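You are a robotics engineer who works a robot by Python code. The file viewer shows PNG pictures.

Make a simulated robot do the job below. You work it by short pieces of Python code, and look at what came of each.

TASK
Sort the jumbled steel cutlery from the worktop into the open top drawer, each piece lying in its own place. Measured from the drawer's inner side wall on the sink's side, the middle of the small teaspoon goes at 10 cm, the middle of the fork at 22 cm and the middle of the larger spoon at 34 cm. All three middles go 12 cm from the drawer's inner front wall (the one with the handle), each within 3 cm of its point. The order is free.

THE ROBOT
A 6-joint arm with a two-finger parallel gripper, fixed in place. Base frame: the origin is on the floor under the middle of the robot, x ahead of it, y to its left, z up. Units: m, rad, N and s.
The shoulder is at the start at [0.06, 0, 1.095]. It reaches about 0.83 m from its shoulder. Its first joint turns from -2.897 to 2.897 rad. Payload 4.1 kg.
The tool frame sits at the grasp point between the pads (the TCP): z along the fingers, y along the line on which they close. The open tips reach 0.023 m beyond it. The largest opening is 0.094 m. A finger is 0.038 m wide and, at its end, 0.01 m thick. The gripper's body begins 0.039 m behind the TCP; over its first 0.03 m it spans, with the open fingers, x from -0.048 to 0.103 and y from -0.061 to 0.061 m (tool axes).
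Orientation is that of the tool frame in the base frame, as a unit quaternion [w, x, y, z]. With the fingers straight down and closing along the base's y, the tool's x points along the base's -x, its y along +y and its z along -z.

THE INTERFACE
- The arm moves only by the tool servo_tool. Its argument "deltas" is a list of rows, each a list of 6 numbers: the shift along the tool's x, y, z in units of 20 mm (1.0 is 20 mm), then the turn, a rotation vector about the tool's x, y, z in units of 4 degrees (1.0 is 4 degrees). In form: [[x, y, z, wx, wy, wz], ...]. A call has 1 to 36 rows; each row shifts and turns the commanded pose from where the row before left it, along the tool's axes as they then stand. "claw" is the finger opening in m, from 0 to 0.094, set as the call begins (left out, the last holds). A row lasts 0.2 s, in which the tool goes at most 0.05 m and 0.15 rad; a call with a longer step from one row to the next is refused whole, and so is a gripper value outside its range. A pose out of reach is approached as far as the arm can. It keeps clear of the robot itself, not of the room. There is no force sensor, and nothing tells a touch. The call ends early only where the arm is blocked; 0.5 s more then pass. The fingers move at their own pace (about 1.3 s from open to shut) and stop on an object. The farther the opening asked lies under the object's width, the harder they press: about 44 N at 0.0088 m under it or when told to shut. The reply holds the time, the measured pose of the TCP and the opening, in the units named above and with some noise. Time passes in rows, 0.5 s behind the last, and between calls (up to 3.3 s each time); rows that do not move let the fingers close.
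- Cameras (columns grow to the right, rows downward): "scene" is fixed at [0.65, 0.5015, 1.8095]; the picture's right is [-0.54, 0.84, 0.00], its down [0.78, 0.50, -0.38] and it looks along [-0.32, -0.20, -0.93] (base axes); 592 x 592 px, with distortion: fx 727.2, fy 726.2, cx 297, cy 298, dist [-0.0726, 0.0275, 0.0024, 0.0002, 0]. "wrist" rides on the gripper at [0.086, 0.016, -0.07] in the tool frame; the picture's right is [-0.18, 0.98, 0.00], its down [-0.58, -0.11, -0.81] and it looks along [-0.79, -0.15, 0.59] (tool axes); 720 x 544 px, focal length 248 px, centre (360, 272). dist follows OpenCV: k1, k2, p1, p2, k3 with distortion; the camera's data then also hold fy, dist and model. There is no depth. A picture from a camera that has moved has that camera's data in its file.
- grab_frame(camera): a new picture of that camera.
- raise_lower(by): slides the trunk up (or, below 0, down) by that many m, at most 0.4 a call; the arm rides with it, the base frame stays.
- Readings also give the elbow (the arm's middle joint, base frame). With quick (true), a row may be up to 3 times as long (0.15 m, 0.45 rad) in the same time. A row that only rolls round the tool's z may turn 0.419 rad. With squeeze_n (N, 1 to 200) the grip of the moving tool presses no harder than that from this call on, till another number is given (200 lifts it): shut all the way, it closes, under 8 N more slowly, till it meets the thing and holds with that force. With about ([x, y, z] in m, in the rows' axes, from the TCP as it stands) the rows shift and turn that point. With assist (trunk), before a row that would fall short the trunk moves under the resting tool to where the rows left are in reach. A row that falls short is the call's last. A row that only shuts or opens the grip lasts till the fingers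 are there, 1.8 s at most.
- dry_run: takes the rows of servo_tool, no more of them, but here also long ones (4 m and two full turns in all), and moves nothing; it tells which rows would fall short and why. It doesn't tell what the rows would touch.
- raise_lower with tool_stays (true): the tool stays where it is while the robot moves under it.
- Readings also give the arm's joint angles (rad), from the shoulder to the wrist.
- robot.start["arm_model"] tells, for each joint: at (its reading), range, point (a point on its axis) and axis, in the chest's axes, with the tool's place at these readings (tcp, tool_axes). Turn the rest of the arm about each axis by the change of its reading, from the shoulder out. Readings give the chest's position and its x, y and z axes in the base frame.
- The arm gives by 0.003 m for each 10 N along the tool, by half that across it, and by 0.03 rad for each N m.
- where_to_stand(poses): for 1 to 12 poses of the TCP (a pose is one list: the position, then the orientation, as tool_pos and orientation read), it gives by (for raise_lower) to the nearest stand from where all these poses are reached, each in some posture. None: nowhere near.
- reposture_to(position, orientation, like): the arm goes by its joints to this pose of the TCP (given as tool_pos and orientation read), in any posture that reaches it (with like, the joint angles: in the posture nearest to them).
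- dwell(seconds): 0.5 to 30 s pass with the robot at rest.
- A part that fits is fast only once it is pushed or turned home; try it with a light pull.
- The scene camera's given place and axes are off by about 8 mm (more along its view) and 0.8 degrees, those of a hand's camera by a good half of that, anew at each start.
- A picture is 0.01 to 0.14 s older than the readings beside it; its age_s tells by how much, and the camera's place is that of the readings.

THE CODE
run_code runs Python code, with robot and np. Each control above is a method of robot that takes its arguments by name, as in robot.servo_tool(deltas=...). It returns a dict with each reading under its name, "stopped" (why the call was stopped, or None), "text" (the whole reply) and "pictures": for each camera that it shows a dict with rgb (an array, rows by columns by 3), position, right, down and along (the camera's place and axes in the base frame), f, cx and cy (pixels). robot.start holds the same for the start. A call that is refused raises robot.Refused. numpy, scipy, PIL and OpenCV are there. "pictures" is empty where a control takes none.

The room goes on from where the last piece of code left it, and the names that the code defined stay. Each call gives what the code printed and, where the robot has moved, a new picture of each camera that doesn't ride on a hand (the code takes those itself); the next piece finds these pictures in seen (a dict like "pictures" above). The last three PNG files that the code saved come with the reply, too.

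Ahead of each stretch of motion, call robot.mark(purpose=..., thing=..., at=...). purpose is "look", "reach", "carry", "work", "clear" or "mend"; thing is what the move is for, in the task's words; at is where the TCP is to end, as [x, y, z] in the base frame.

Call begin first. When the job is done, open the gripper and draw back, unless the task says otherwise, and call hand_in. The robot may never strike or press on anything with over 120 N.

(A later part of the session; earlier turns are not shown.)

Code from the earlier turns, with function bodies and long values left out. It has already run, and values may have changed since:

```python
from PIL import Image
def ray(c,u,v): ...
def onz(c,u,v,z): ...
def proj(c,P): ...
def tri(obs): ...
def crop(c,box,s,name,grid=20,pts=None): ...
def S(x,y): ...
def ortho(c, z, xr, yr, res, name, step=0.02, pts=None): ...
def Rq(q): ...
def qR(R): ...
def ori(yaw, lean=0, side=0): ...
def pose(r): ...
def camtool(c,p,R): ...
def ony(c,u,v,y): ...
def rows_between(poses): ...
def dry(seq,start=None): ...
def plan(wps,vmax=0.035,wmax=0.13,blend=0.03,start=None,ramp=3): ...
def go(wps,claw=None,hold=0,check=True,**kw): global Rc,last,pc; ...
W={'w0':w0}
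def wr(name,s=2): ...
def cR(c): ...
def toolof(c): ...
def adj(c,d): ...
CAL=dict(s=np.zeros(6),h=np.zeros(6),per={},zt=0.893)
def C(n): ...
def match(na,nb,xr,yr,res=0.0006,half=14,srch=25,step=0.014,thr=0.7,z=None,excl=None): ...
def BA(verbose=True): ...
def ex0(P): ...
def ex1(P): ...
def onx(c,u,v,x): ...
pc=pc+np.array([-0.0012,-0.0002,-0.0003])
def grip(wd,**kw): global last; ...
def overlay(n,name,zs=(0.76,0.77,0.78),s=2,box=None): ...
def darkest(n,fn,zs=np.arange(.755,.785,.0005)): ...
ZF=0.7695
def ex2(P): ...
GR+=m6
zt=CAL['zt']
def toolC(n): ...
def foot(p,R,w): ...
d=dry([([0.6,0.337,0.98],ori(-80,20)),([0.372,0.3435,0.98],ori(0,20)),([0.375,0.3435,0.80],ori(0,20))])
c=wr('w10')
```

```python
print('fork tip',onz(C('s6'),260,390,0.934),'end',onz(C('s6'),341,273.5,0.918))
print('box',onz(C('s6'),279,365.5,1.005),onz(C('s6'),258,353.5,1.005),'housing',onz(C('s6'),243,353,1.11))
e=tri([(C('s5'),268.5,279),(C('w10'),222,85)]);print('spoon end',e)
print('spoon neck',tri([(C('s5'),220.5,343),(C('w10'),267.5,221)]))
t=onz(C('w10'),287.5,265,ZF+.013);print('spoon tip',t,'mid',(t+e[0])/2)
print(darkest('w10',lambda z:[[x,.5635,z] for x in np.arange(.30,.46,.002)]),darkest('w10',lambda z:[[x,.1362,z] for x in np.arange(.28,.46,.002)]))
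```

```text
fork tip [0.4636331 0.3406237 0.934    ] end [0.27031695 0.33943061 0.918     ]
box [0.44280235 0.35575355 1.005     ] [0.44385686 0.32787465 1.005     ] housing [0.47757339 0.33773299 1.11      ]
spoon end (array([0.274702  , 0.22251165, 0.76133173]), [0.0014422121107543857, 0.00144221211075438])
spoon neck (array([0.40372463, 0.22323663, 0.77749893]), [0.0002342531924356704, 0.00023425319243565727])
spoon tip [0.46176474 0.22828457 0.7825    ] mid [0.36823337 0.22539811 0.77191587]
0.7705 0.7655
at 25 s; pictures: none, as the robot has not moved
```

```python
robot.mark(purpose='carry',thing='fork',at=[0.374,0.345,0.7995])
go([([0.374,0.345,0.7995],ori(0,20))],vmax=0.022,ramp=4)
c=wr('w11');print(toolof(c)[0])
```

```text
rows 10 stopped None t 27.1 pos [0.3739 0.345  0.8007] err [-0.0001  0.      0.0012] rot err deg [-0.09  0.15 -0.13] w 0.0072 q [-0.744, 1.037, 0.0, 1.496, 0.305, 0.895, 0.517] chest [-0.0007, -0.0001, 1.0948]
[0.37480999 0.34463193 0.80073242]
at 27 s; pictures: scene, w11.png
```

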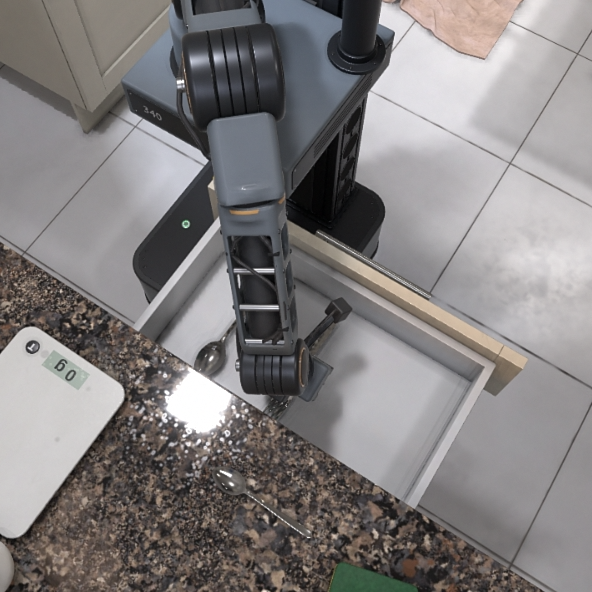

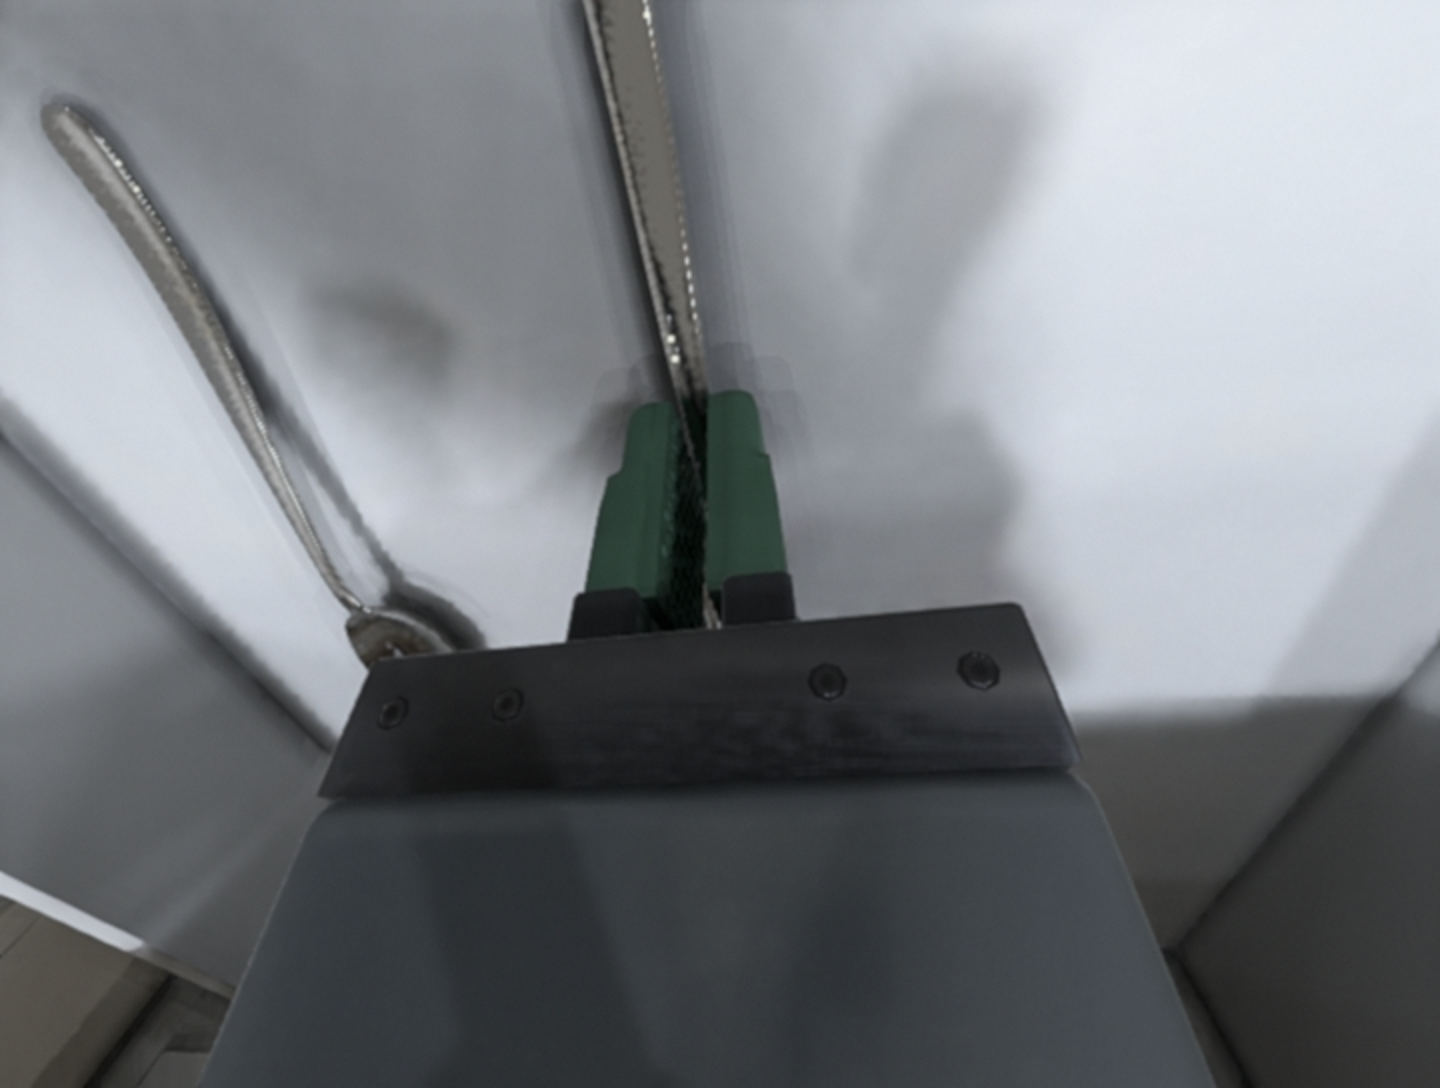

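```python
robot.mark(purpose='clear',thing='fork',at=[0.374,0.345,0.7995])
grip(0.024)
c=wr('w12')
W['s7']=robot.grab_frame(camera='scene')['pictures']['scene']
pt=np.array([0.5725,0.411,0.9364])
ortho(C('s7'),zt+.009,(0.54,0.61),(0.33,0.51),0.00013,'c.png',step=.01,pts=foot(pt,ori(-90,12),.024))
print(dry([([0.374,0.345,0.97],ori(0,20)),(pt+[0,0,.035],ori(-90,12)),(pt,ori(-90,12)),(pt+[0,0,.045],ori(-90,12)),([0.375,0.4635,0.98],ori(0,12)),([0.375,0.4635,0.797],ori(0,12))])['text'])
```

```text
grip t 27.8 w 0.0239 [0.3739, 0.3451, 0.8006] None
every row is in reach
at 28 s; pictures: scene, w12.png, c.png
```

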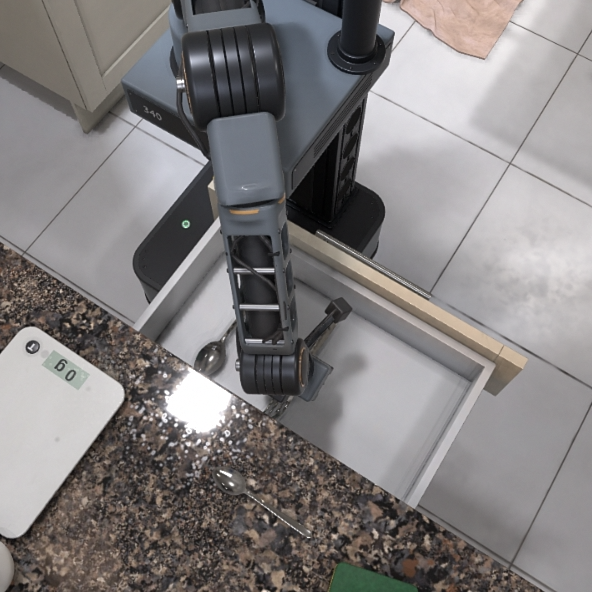

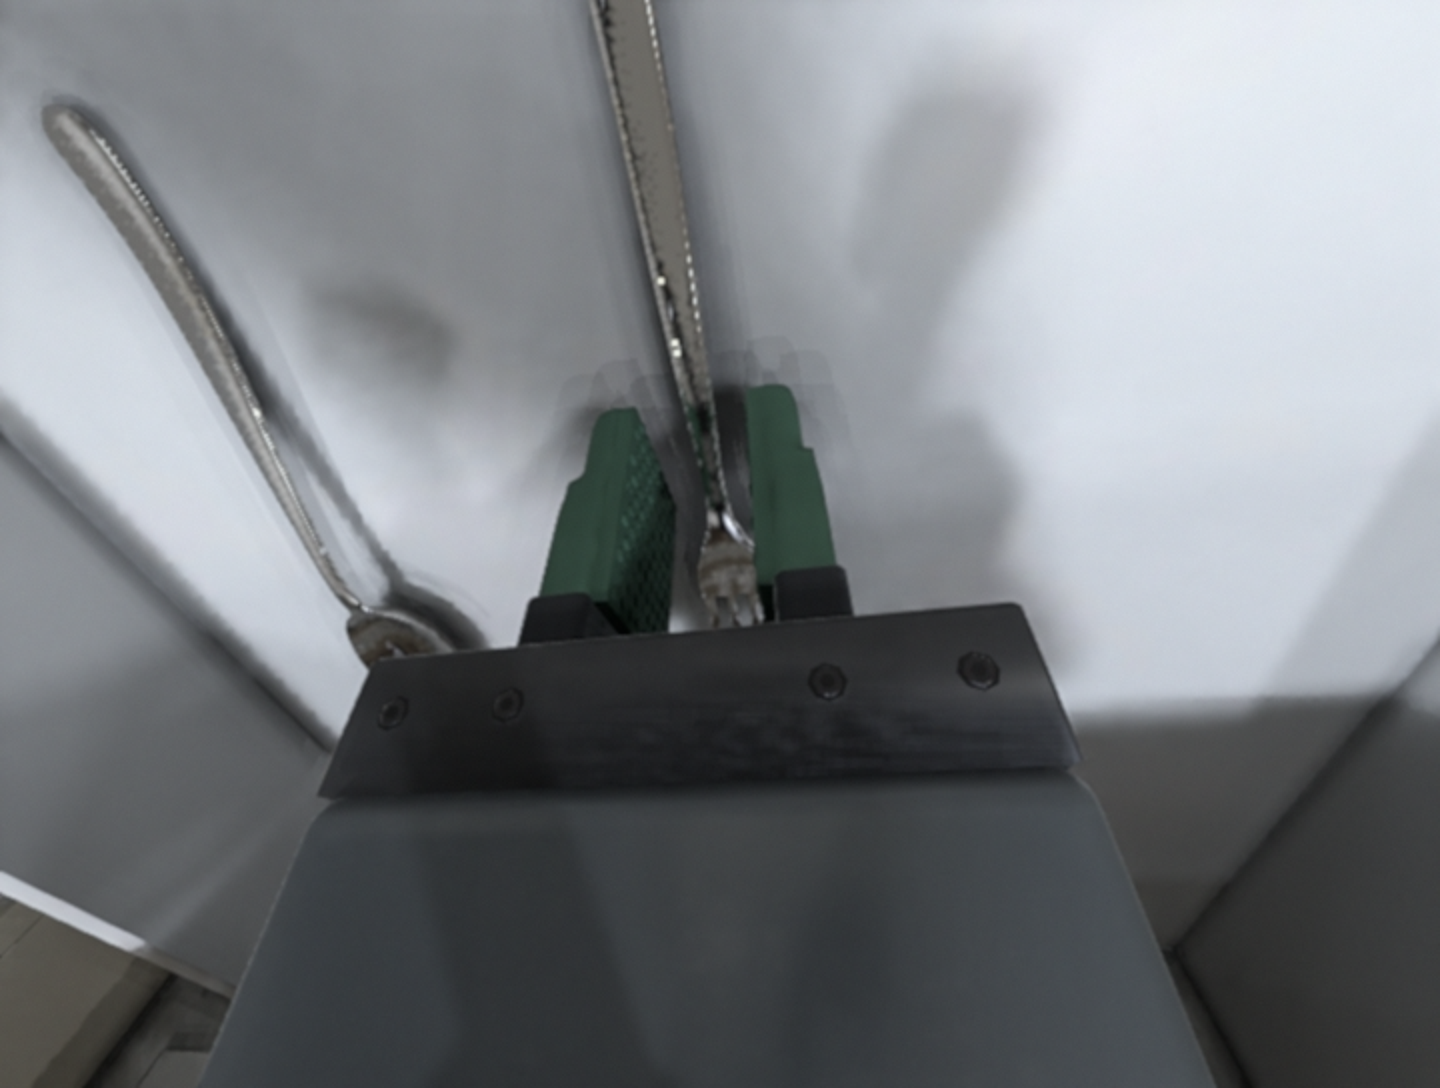

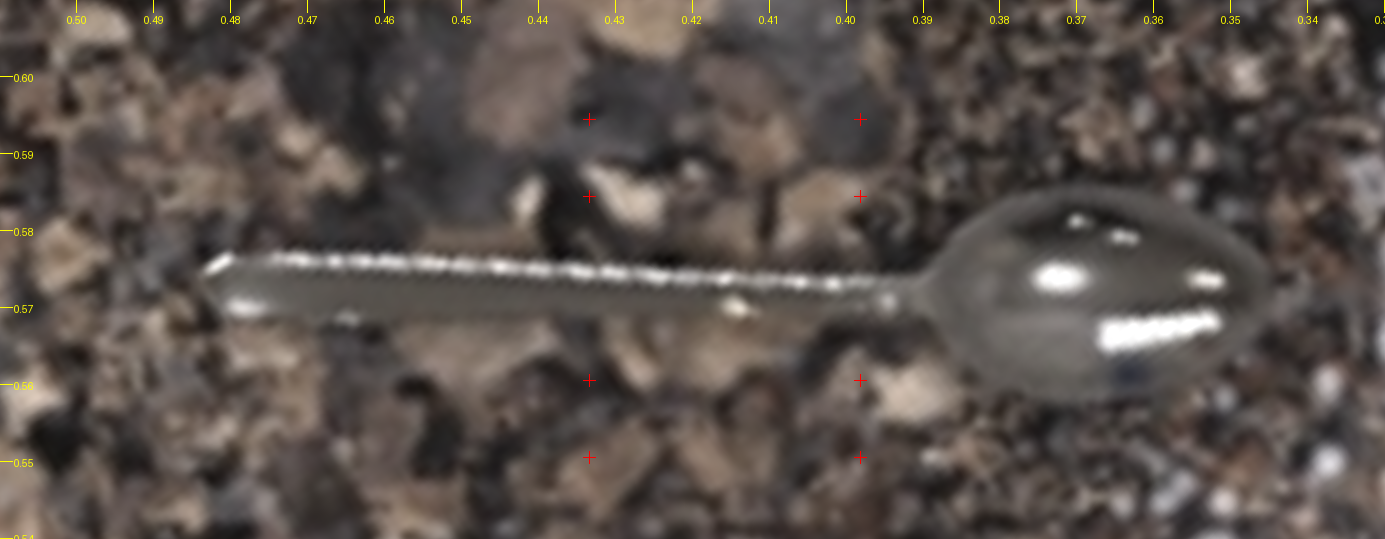

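```python
robot.mark(purpose='reach',thing='small teaspoon',at=[0.5722,0.4105,0.936])
go([([0.374,0.345,0.895],ori(0,20)),([0.405,0.355,0.975],ori(-22,18)),([0.535,0.40,0.988],ori(-82,13)),([0.5722,0.4105,0.964],ori(-90,12))],vmax=0.032,wmax=0.125,blend=0.03)
c=wr('w13');print(toolof(c)[0])
```

```text
rows 18 stopped None t 32.0 pos [0.5727 0.4106 0.9654] err [0.0005 0.0001 0.0014] rot err deg [ 0.1   0.1  -0.15] w 0.0239 q [-0.628, 1.147, 0.0, 0.686, 0.185, 1.192, 2.138] chest [-0.0008, -0.0001, 1.0948]
[0.57343712 0.40991051 0.96446136]
at 32 s; pictures: scene, w13.png
```

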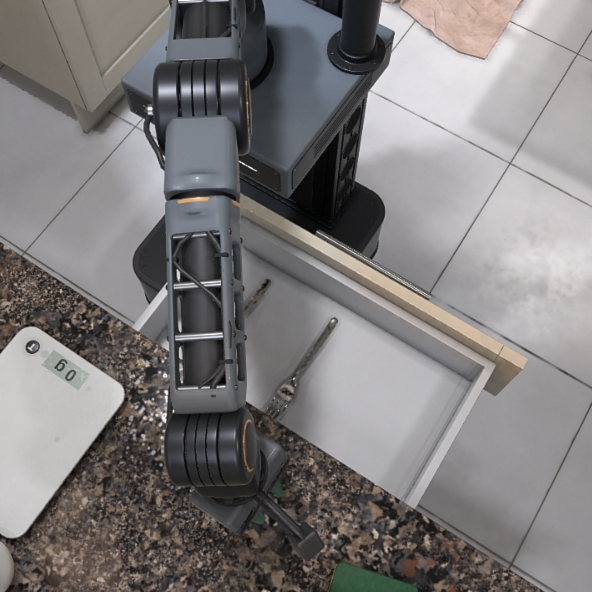

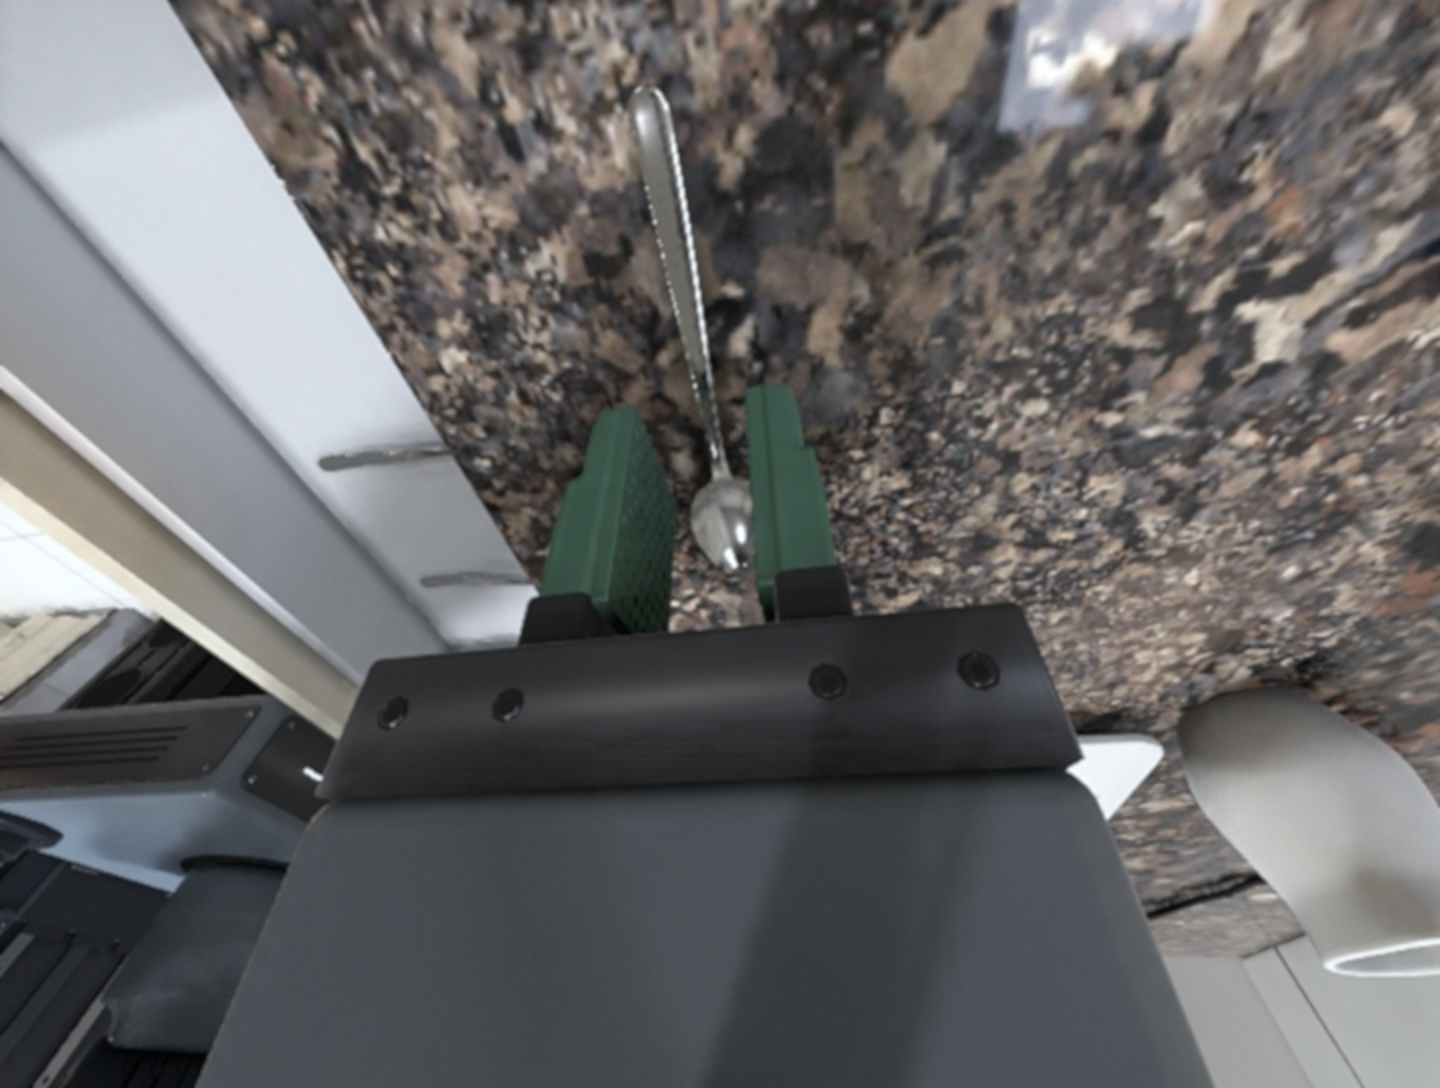

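```python
W['w13']=robot.grab_frame(camera='wrist')['pictures']['wrist'];print(toolof(W['w13'])[0])
W['s8']=robot.grab_frame(camera='scene')['pictures']['scene']
m7=match('w13','s7',(0.48,0.68),(0.37,0.50),thr=0.9,srch=10,excl=lambda P:(.55<P[0]<.595) or P[0]<.49)
print(len(m7),np.mean([x[3] for x in m7],0))
GR+=m7;BA(False);zt=CAL['zt'];print(zt,CAL['per']['w13'].round(4),toolC('w13')[0],pc)
pt=np.array([0.5722,0.4105,0.936])
ortho(C('w13'),zt+.009,(0.54,0.61),(0.33,0.51),0.00013,'c.png',step=.01,pts=foot(pt,ori(-90,12),.024))
```

```text
[0.57343712 0.40991051 0.96446136]
57 [-0.00081809 -0.00183021  0.        ]
0.9079255106051521 [-0.0001  0.0012 -0.0001 -0.0011 -0.0003 -0.0002] [0.57313997 0.40903603 0.9653884 ] [0.5722 0.4105 0.964 ]
at 32 s; pictures: c.png
```

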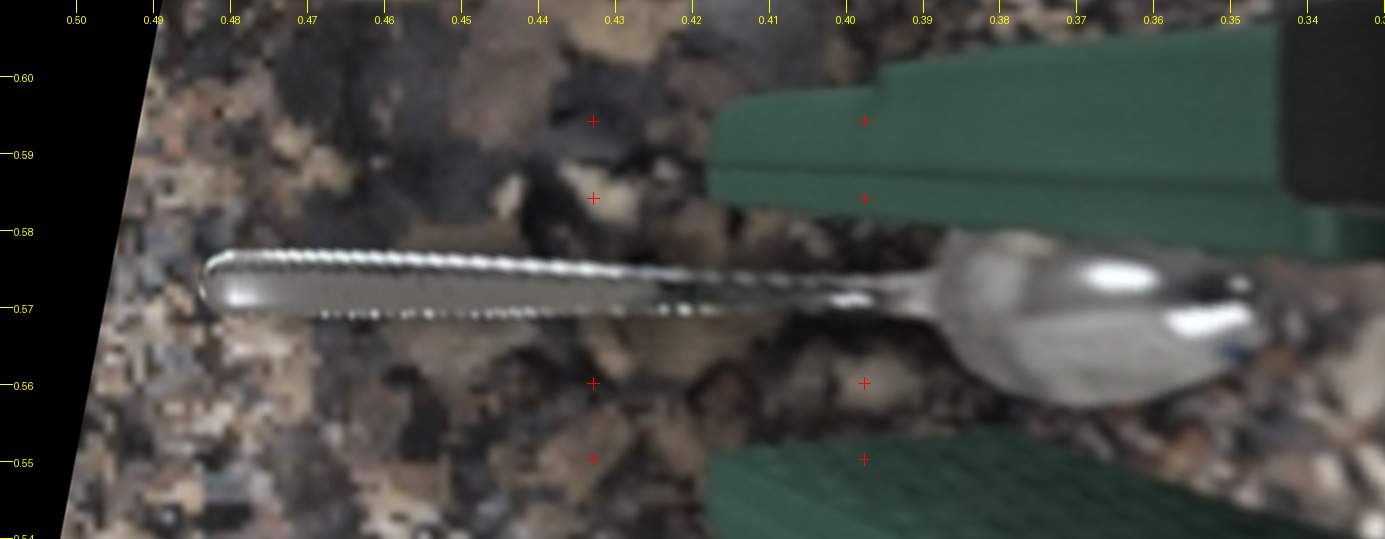

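```python
robot.mark(purpose='reach',thing='small teaspoon',at=[0.5718,0.411,0.9355])
go([([0.5718,0.411,0.9355],ori(-90,12))],vmax=0.01,ramp=2)
grip(0.0)
c=wr('w14');print(toolof(c)[0])
```

```text
rows 4 stopped None t 33.1 pos [0.5721 0.4104 0.9364] err [ 0.0003 -0.0006  0.0009] rot err deg [ 0.2   0.02 -0.31] w 0.0238 q [-0.63, 1.182, 0.0, 0.703, 0.19, 1.14, 2.128] chest [-0.0008, 0.0, 1.0949]
grip t 34.0 w 0.0047 [0.5721, 0.4104, 0.9364] None
[0.57351995 0.4102682  0.9357422 ]
at 34 s; pictures: scene, w14.png
```

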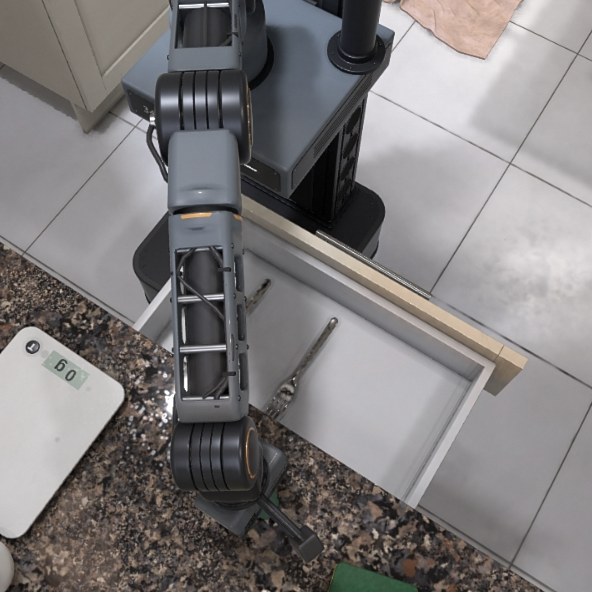

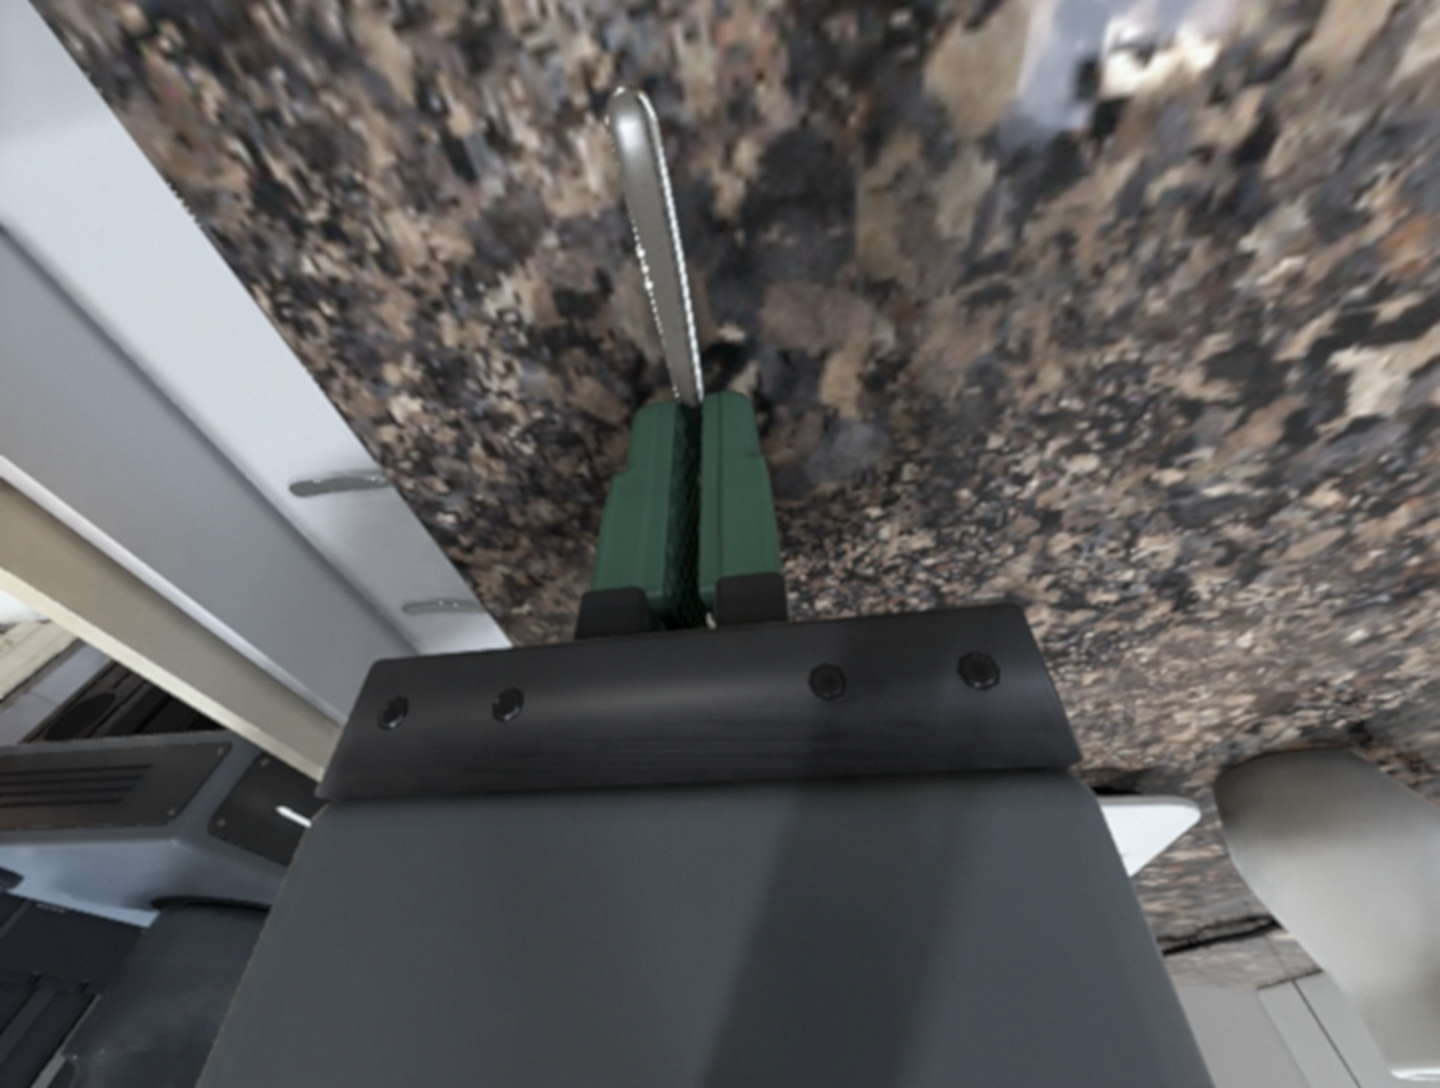

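```python
robot.mark(purpose='carry',thing='small teaspoon',at=[0.3745,0.4642,0.7966])
go([([0.570,0.411,0.977],ori(-90,12)),([0.3745,0.4642,0.977],ori(0,12)),([0.3745,0.4642,0.7966],ori(0,12))],vmax=0.024,wmax=0.125,blend=0.025,ramp=4)
c=wr('w15');print(toolof(c)[0])
```

```text
rows 25 stopped None t 39.5 pos [0.3732 0.4644 0.797 ] err [-0.0013  0.0002  0.0004] rot err deg [ 0.11 -0.07  0.01] w 0.0047 q [-0.925, 1.223, 0.0, 1.075, 0.199, 0.979, 0.803] chest [-0.0007, 0.0001, 1.0948]
[0.37510903 0.46344532 0.7975553 ]
at 39 s; pictures: scene, w15.png
```

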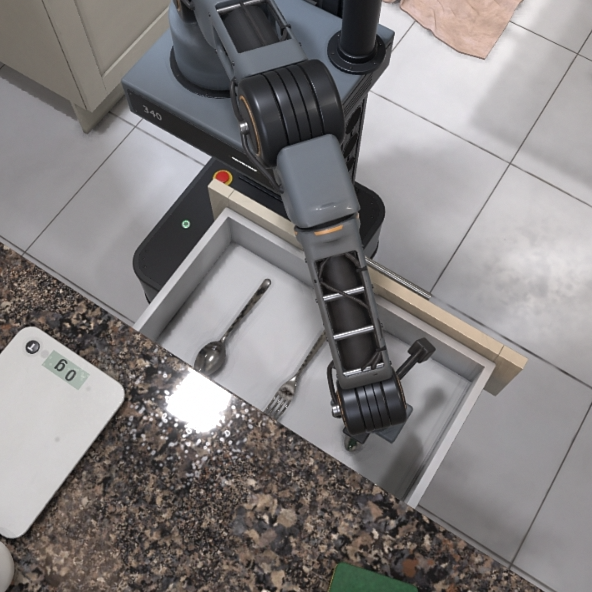

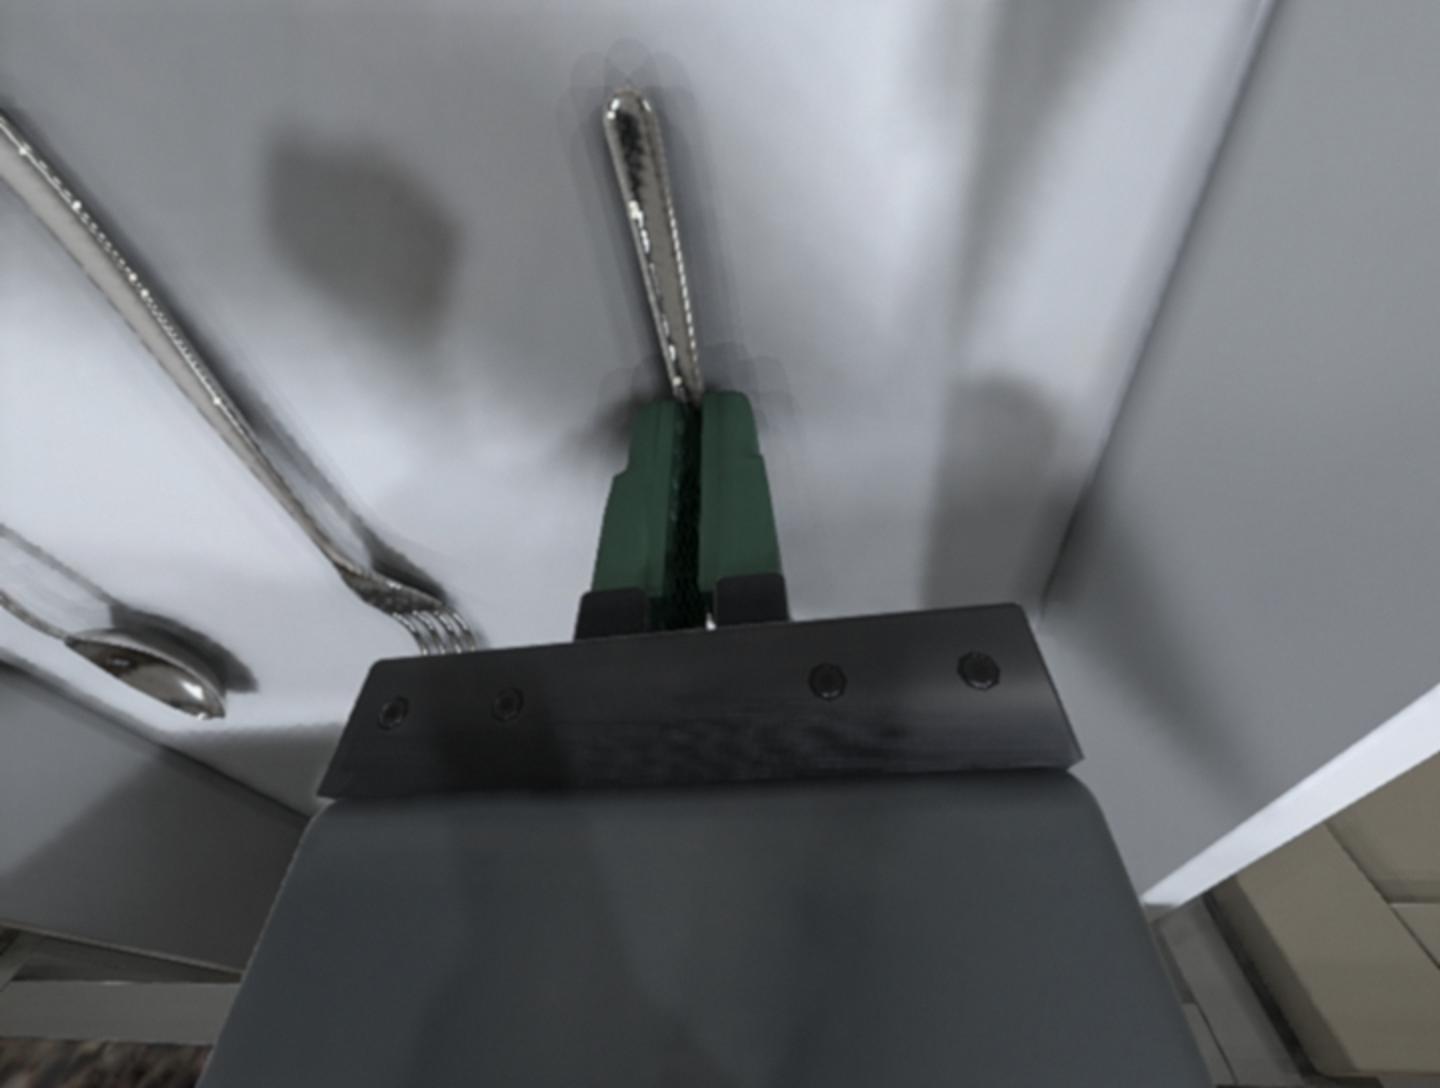

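```python
robot.mark(purpose='clear',thing='small teaspoon',at=[0.31,0.42,1.06])
grip(0.024)
go([([0.3745,0.4642,0.93],ori(0,12)),([0.31,0.42,1.06],ori(0,12))],claw=0.094,vmax=0.032,blend=0.04)
c=wr('w16')
W['s9']=robot.grab_frame(camera='scene')['pictures']['scene']
T=[[0.3705,0.5635-d,0] for d in(.10,.22,.34)]
ims=[ortho(C(n),ZF+.006,(0.22,0.50),(0.10,0.60),0.0004,None,step=.02,pts=T) for n in('s9','w16')]
im=Image.new('RGB',(ims[0].width,ims[0].height*2))
for i,a in enumerate(ims):im.paste(a,(0,i*a.height))
im.save('c.png')
```

```text
grip t 40.2 w 0.0239 [0.3729, 0.4643, 0.7975] None
rows 11 stopped None t 42.9 pos [0.3098 0.42   1.0606] err [-0.0002  0.      0.0006] rot err deg [0.1  0.06 0.13] w 0.0942 q [-0.974, 0.529, 0.0, 1.487, 0.182, 1.251, 0.906] chest [-0.0006, 0.0001, 1.0948]
at 43 s; pictures: scene, w16.png, c.png
```

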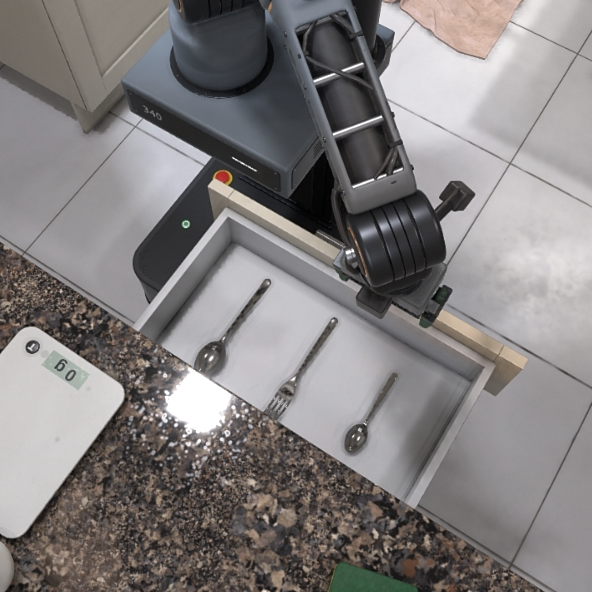

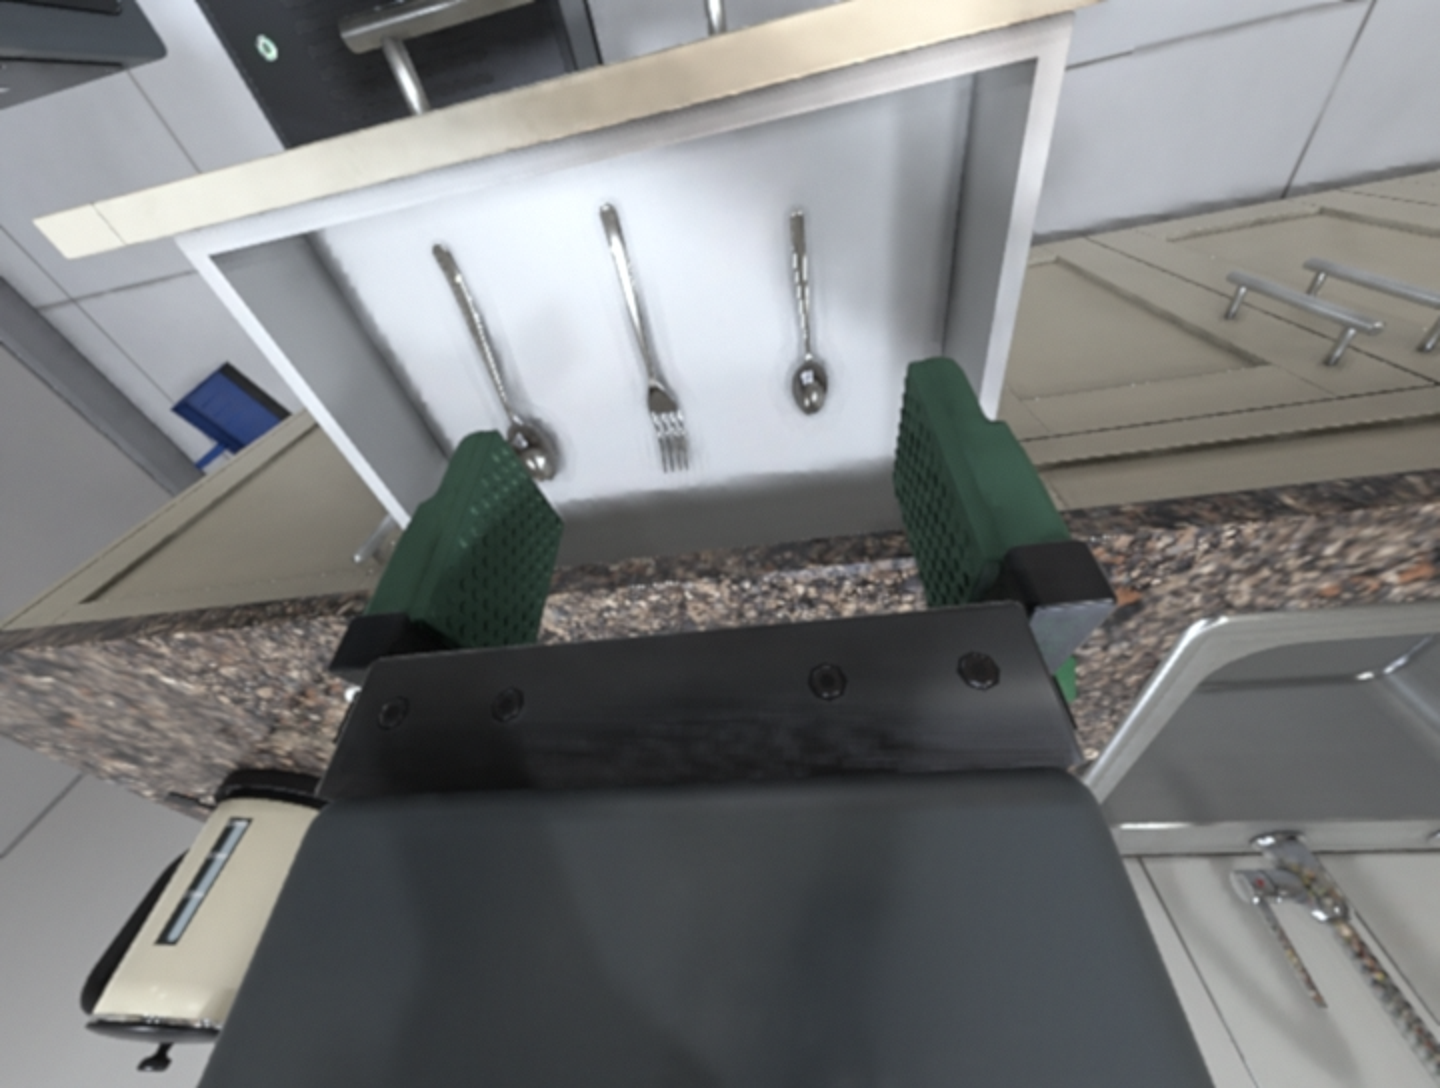

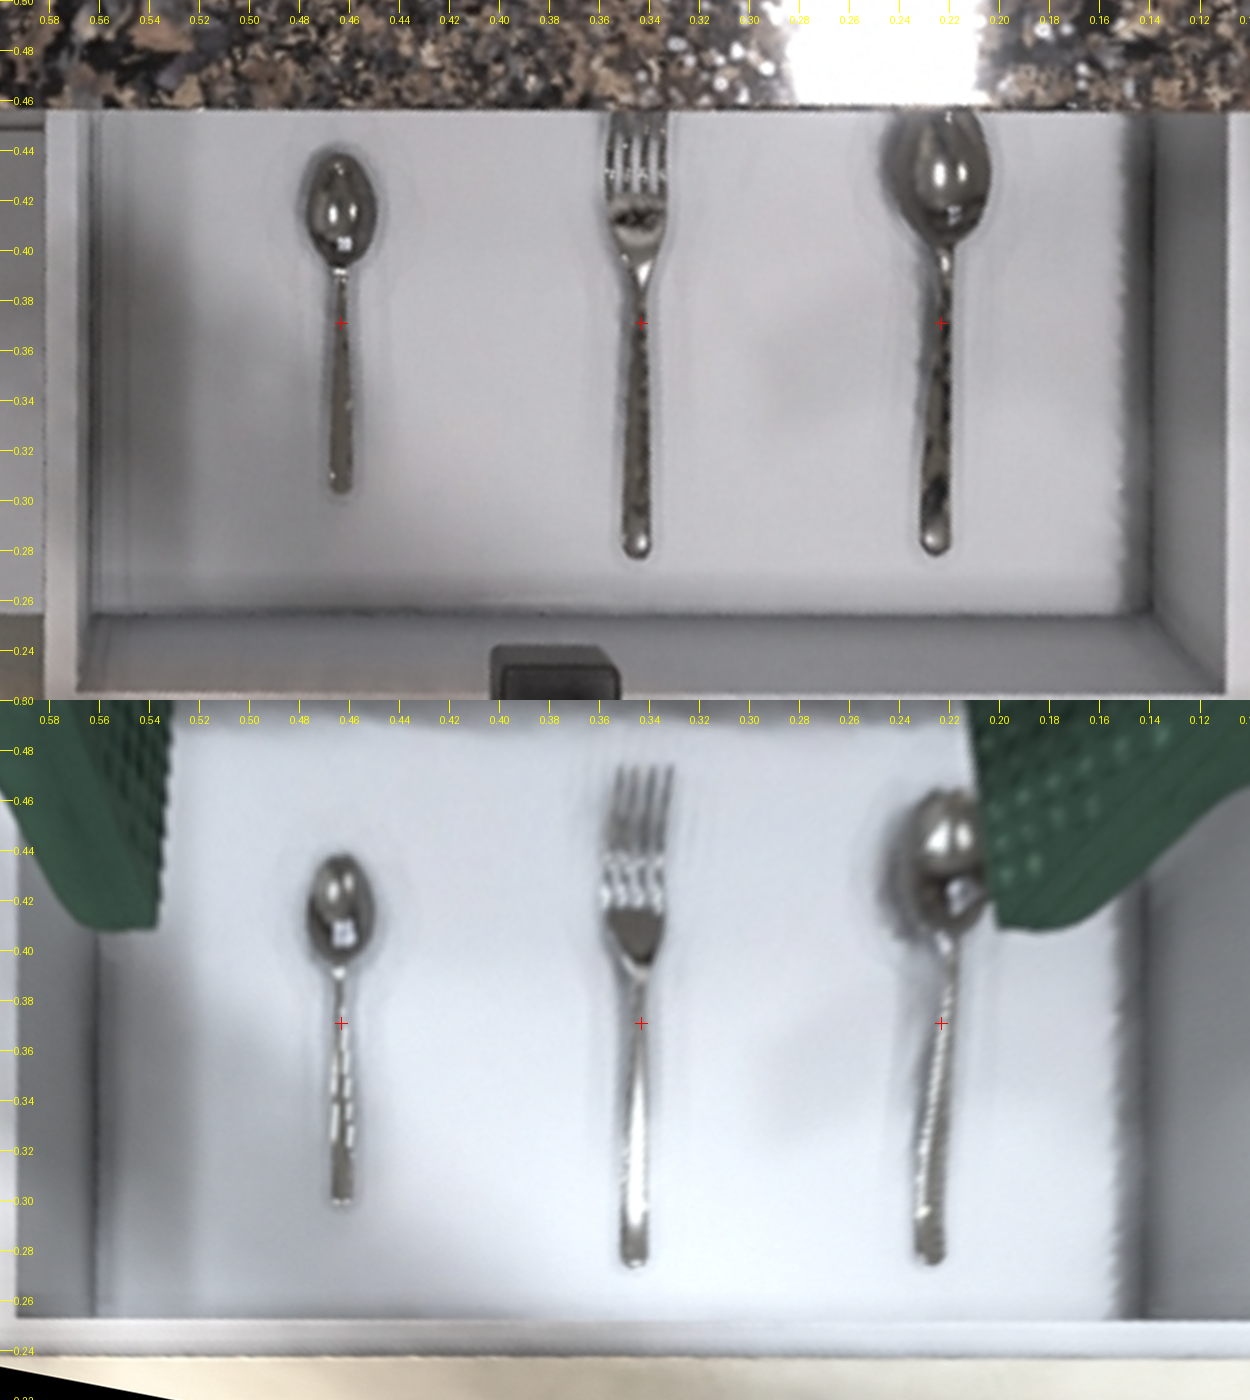

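Request:
hand_in()

```text
Handed in.
```

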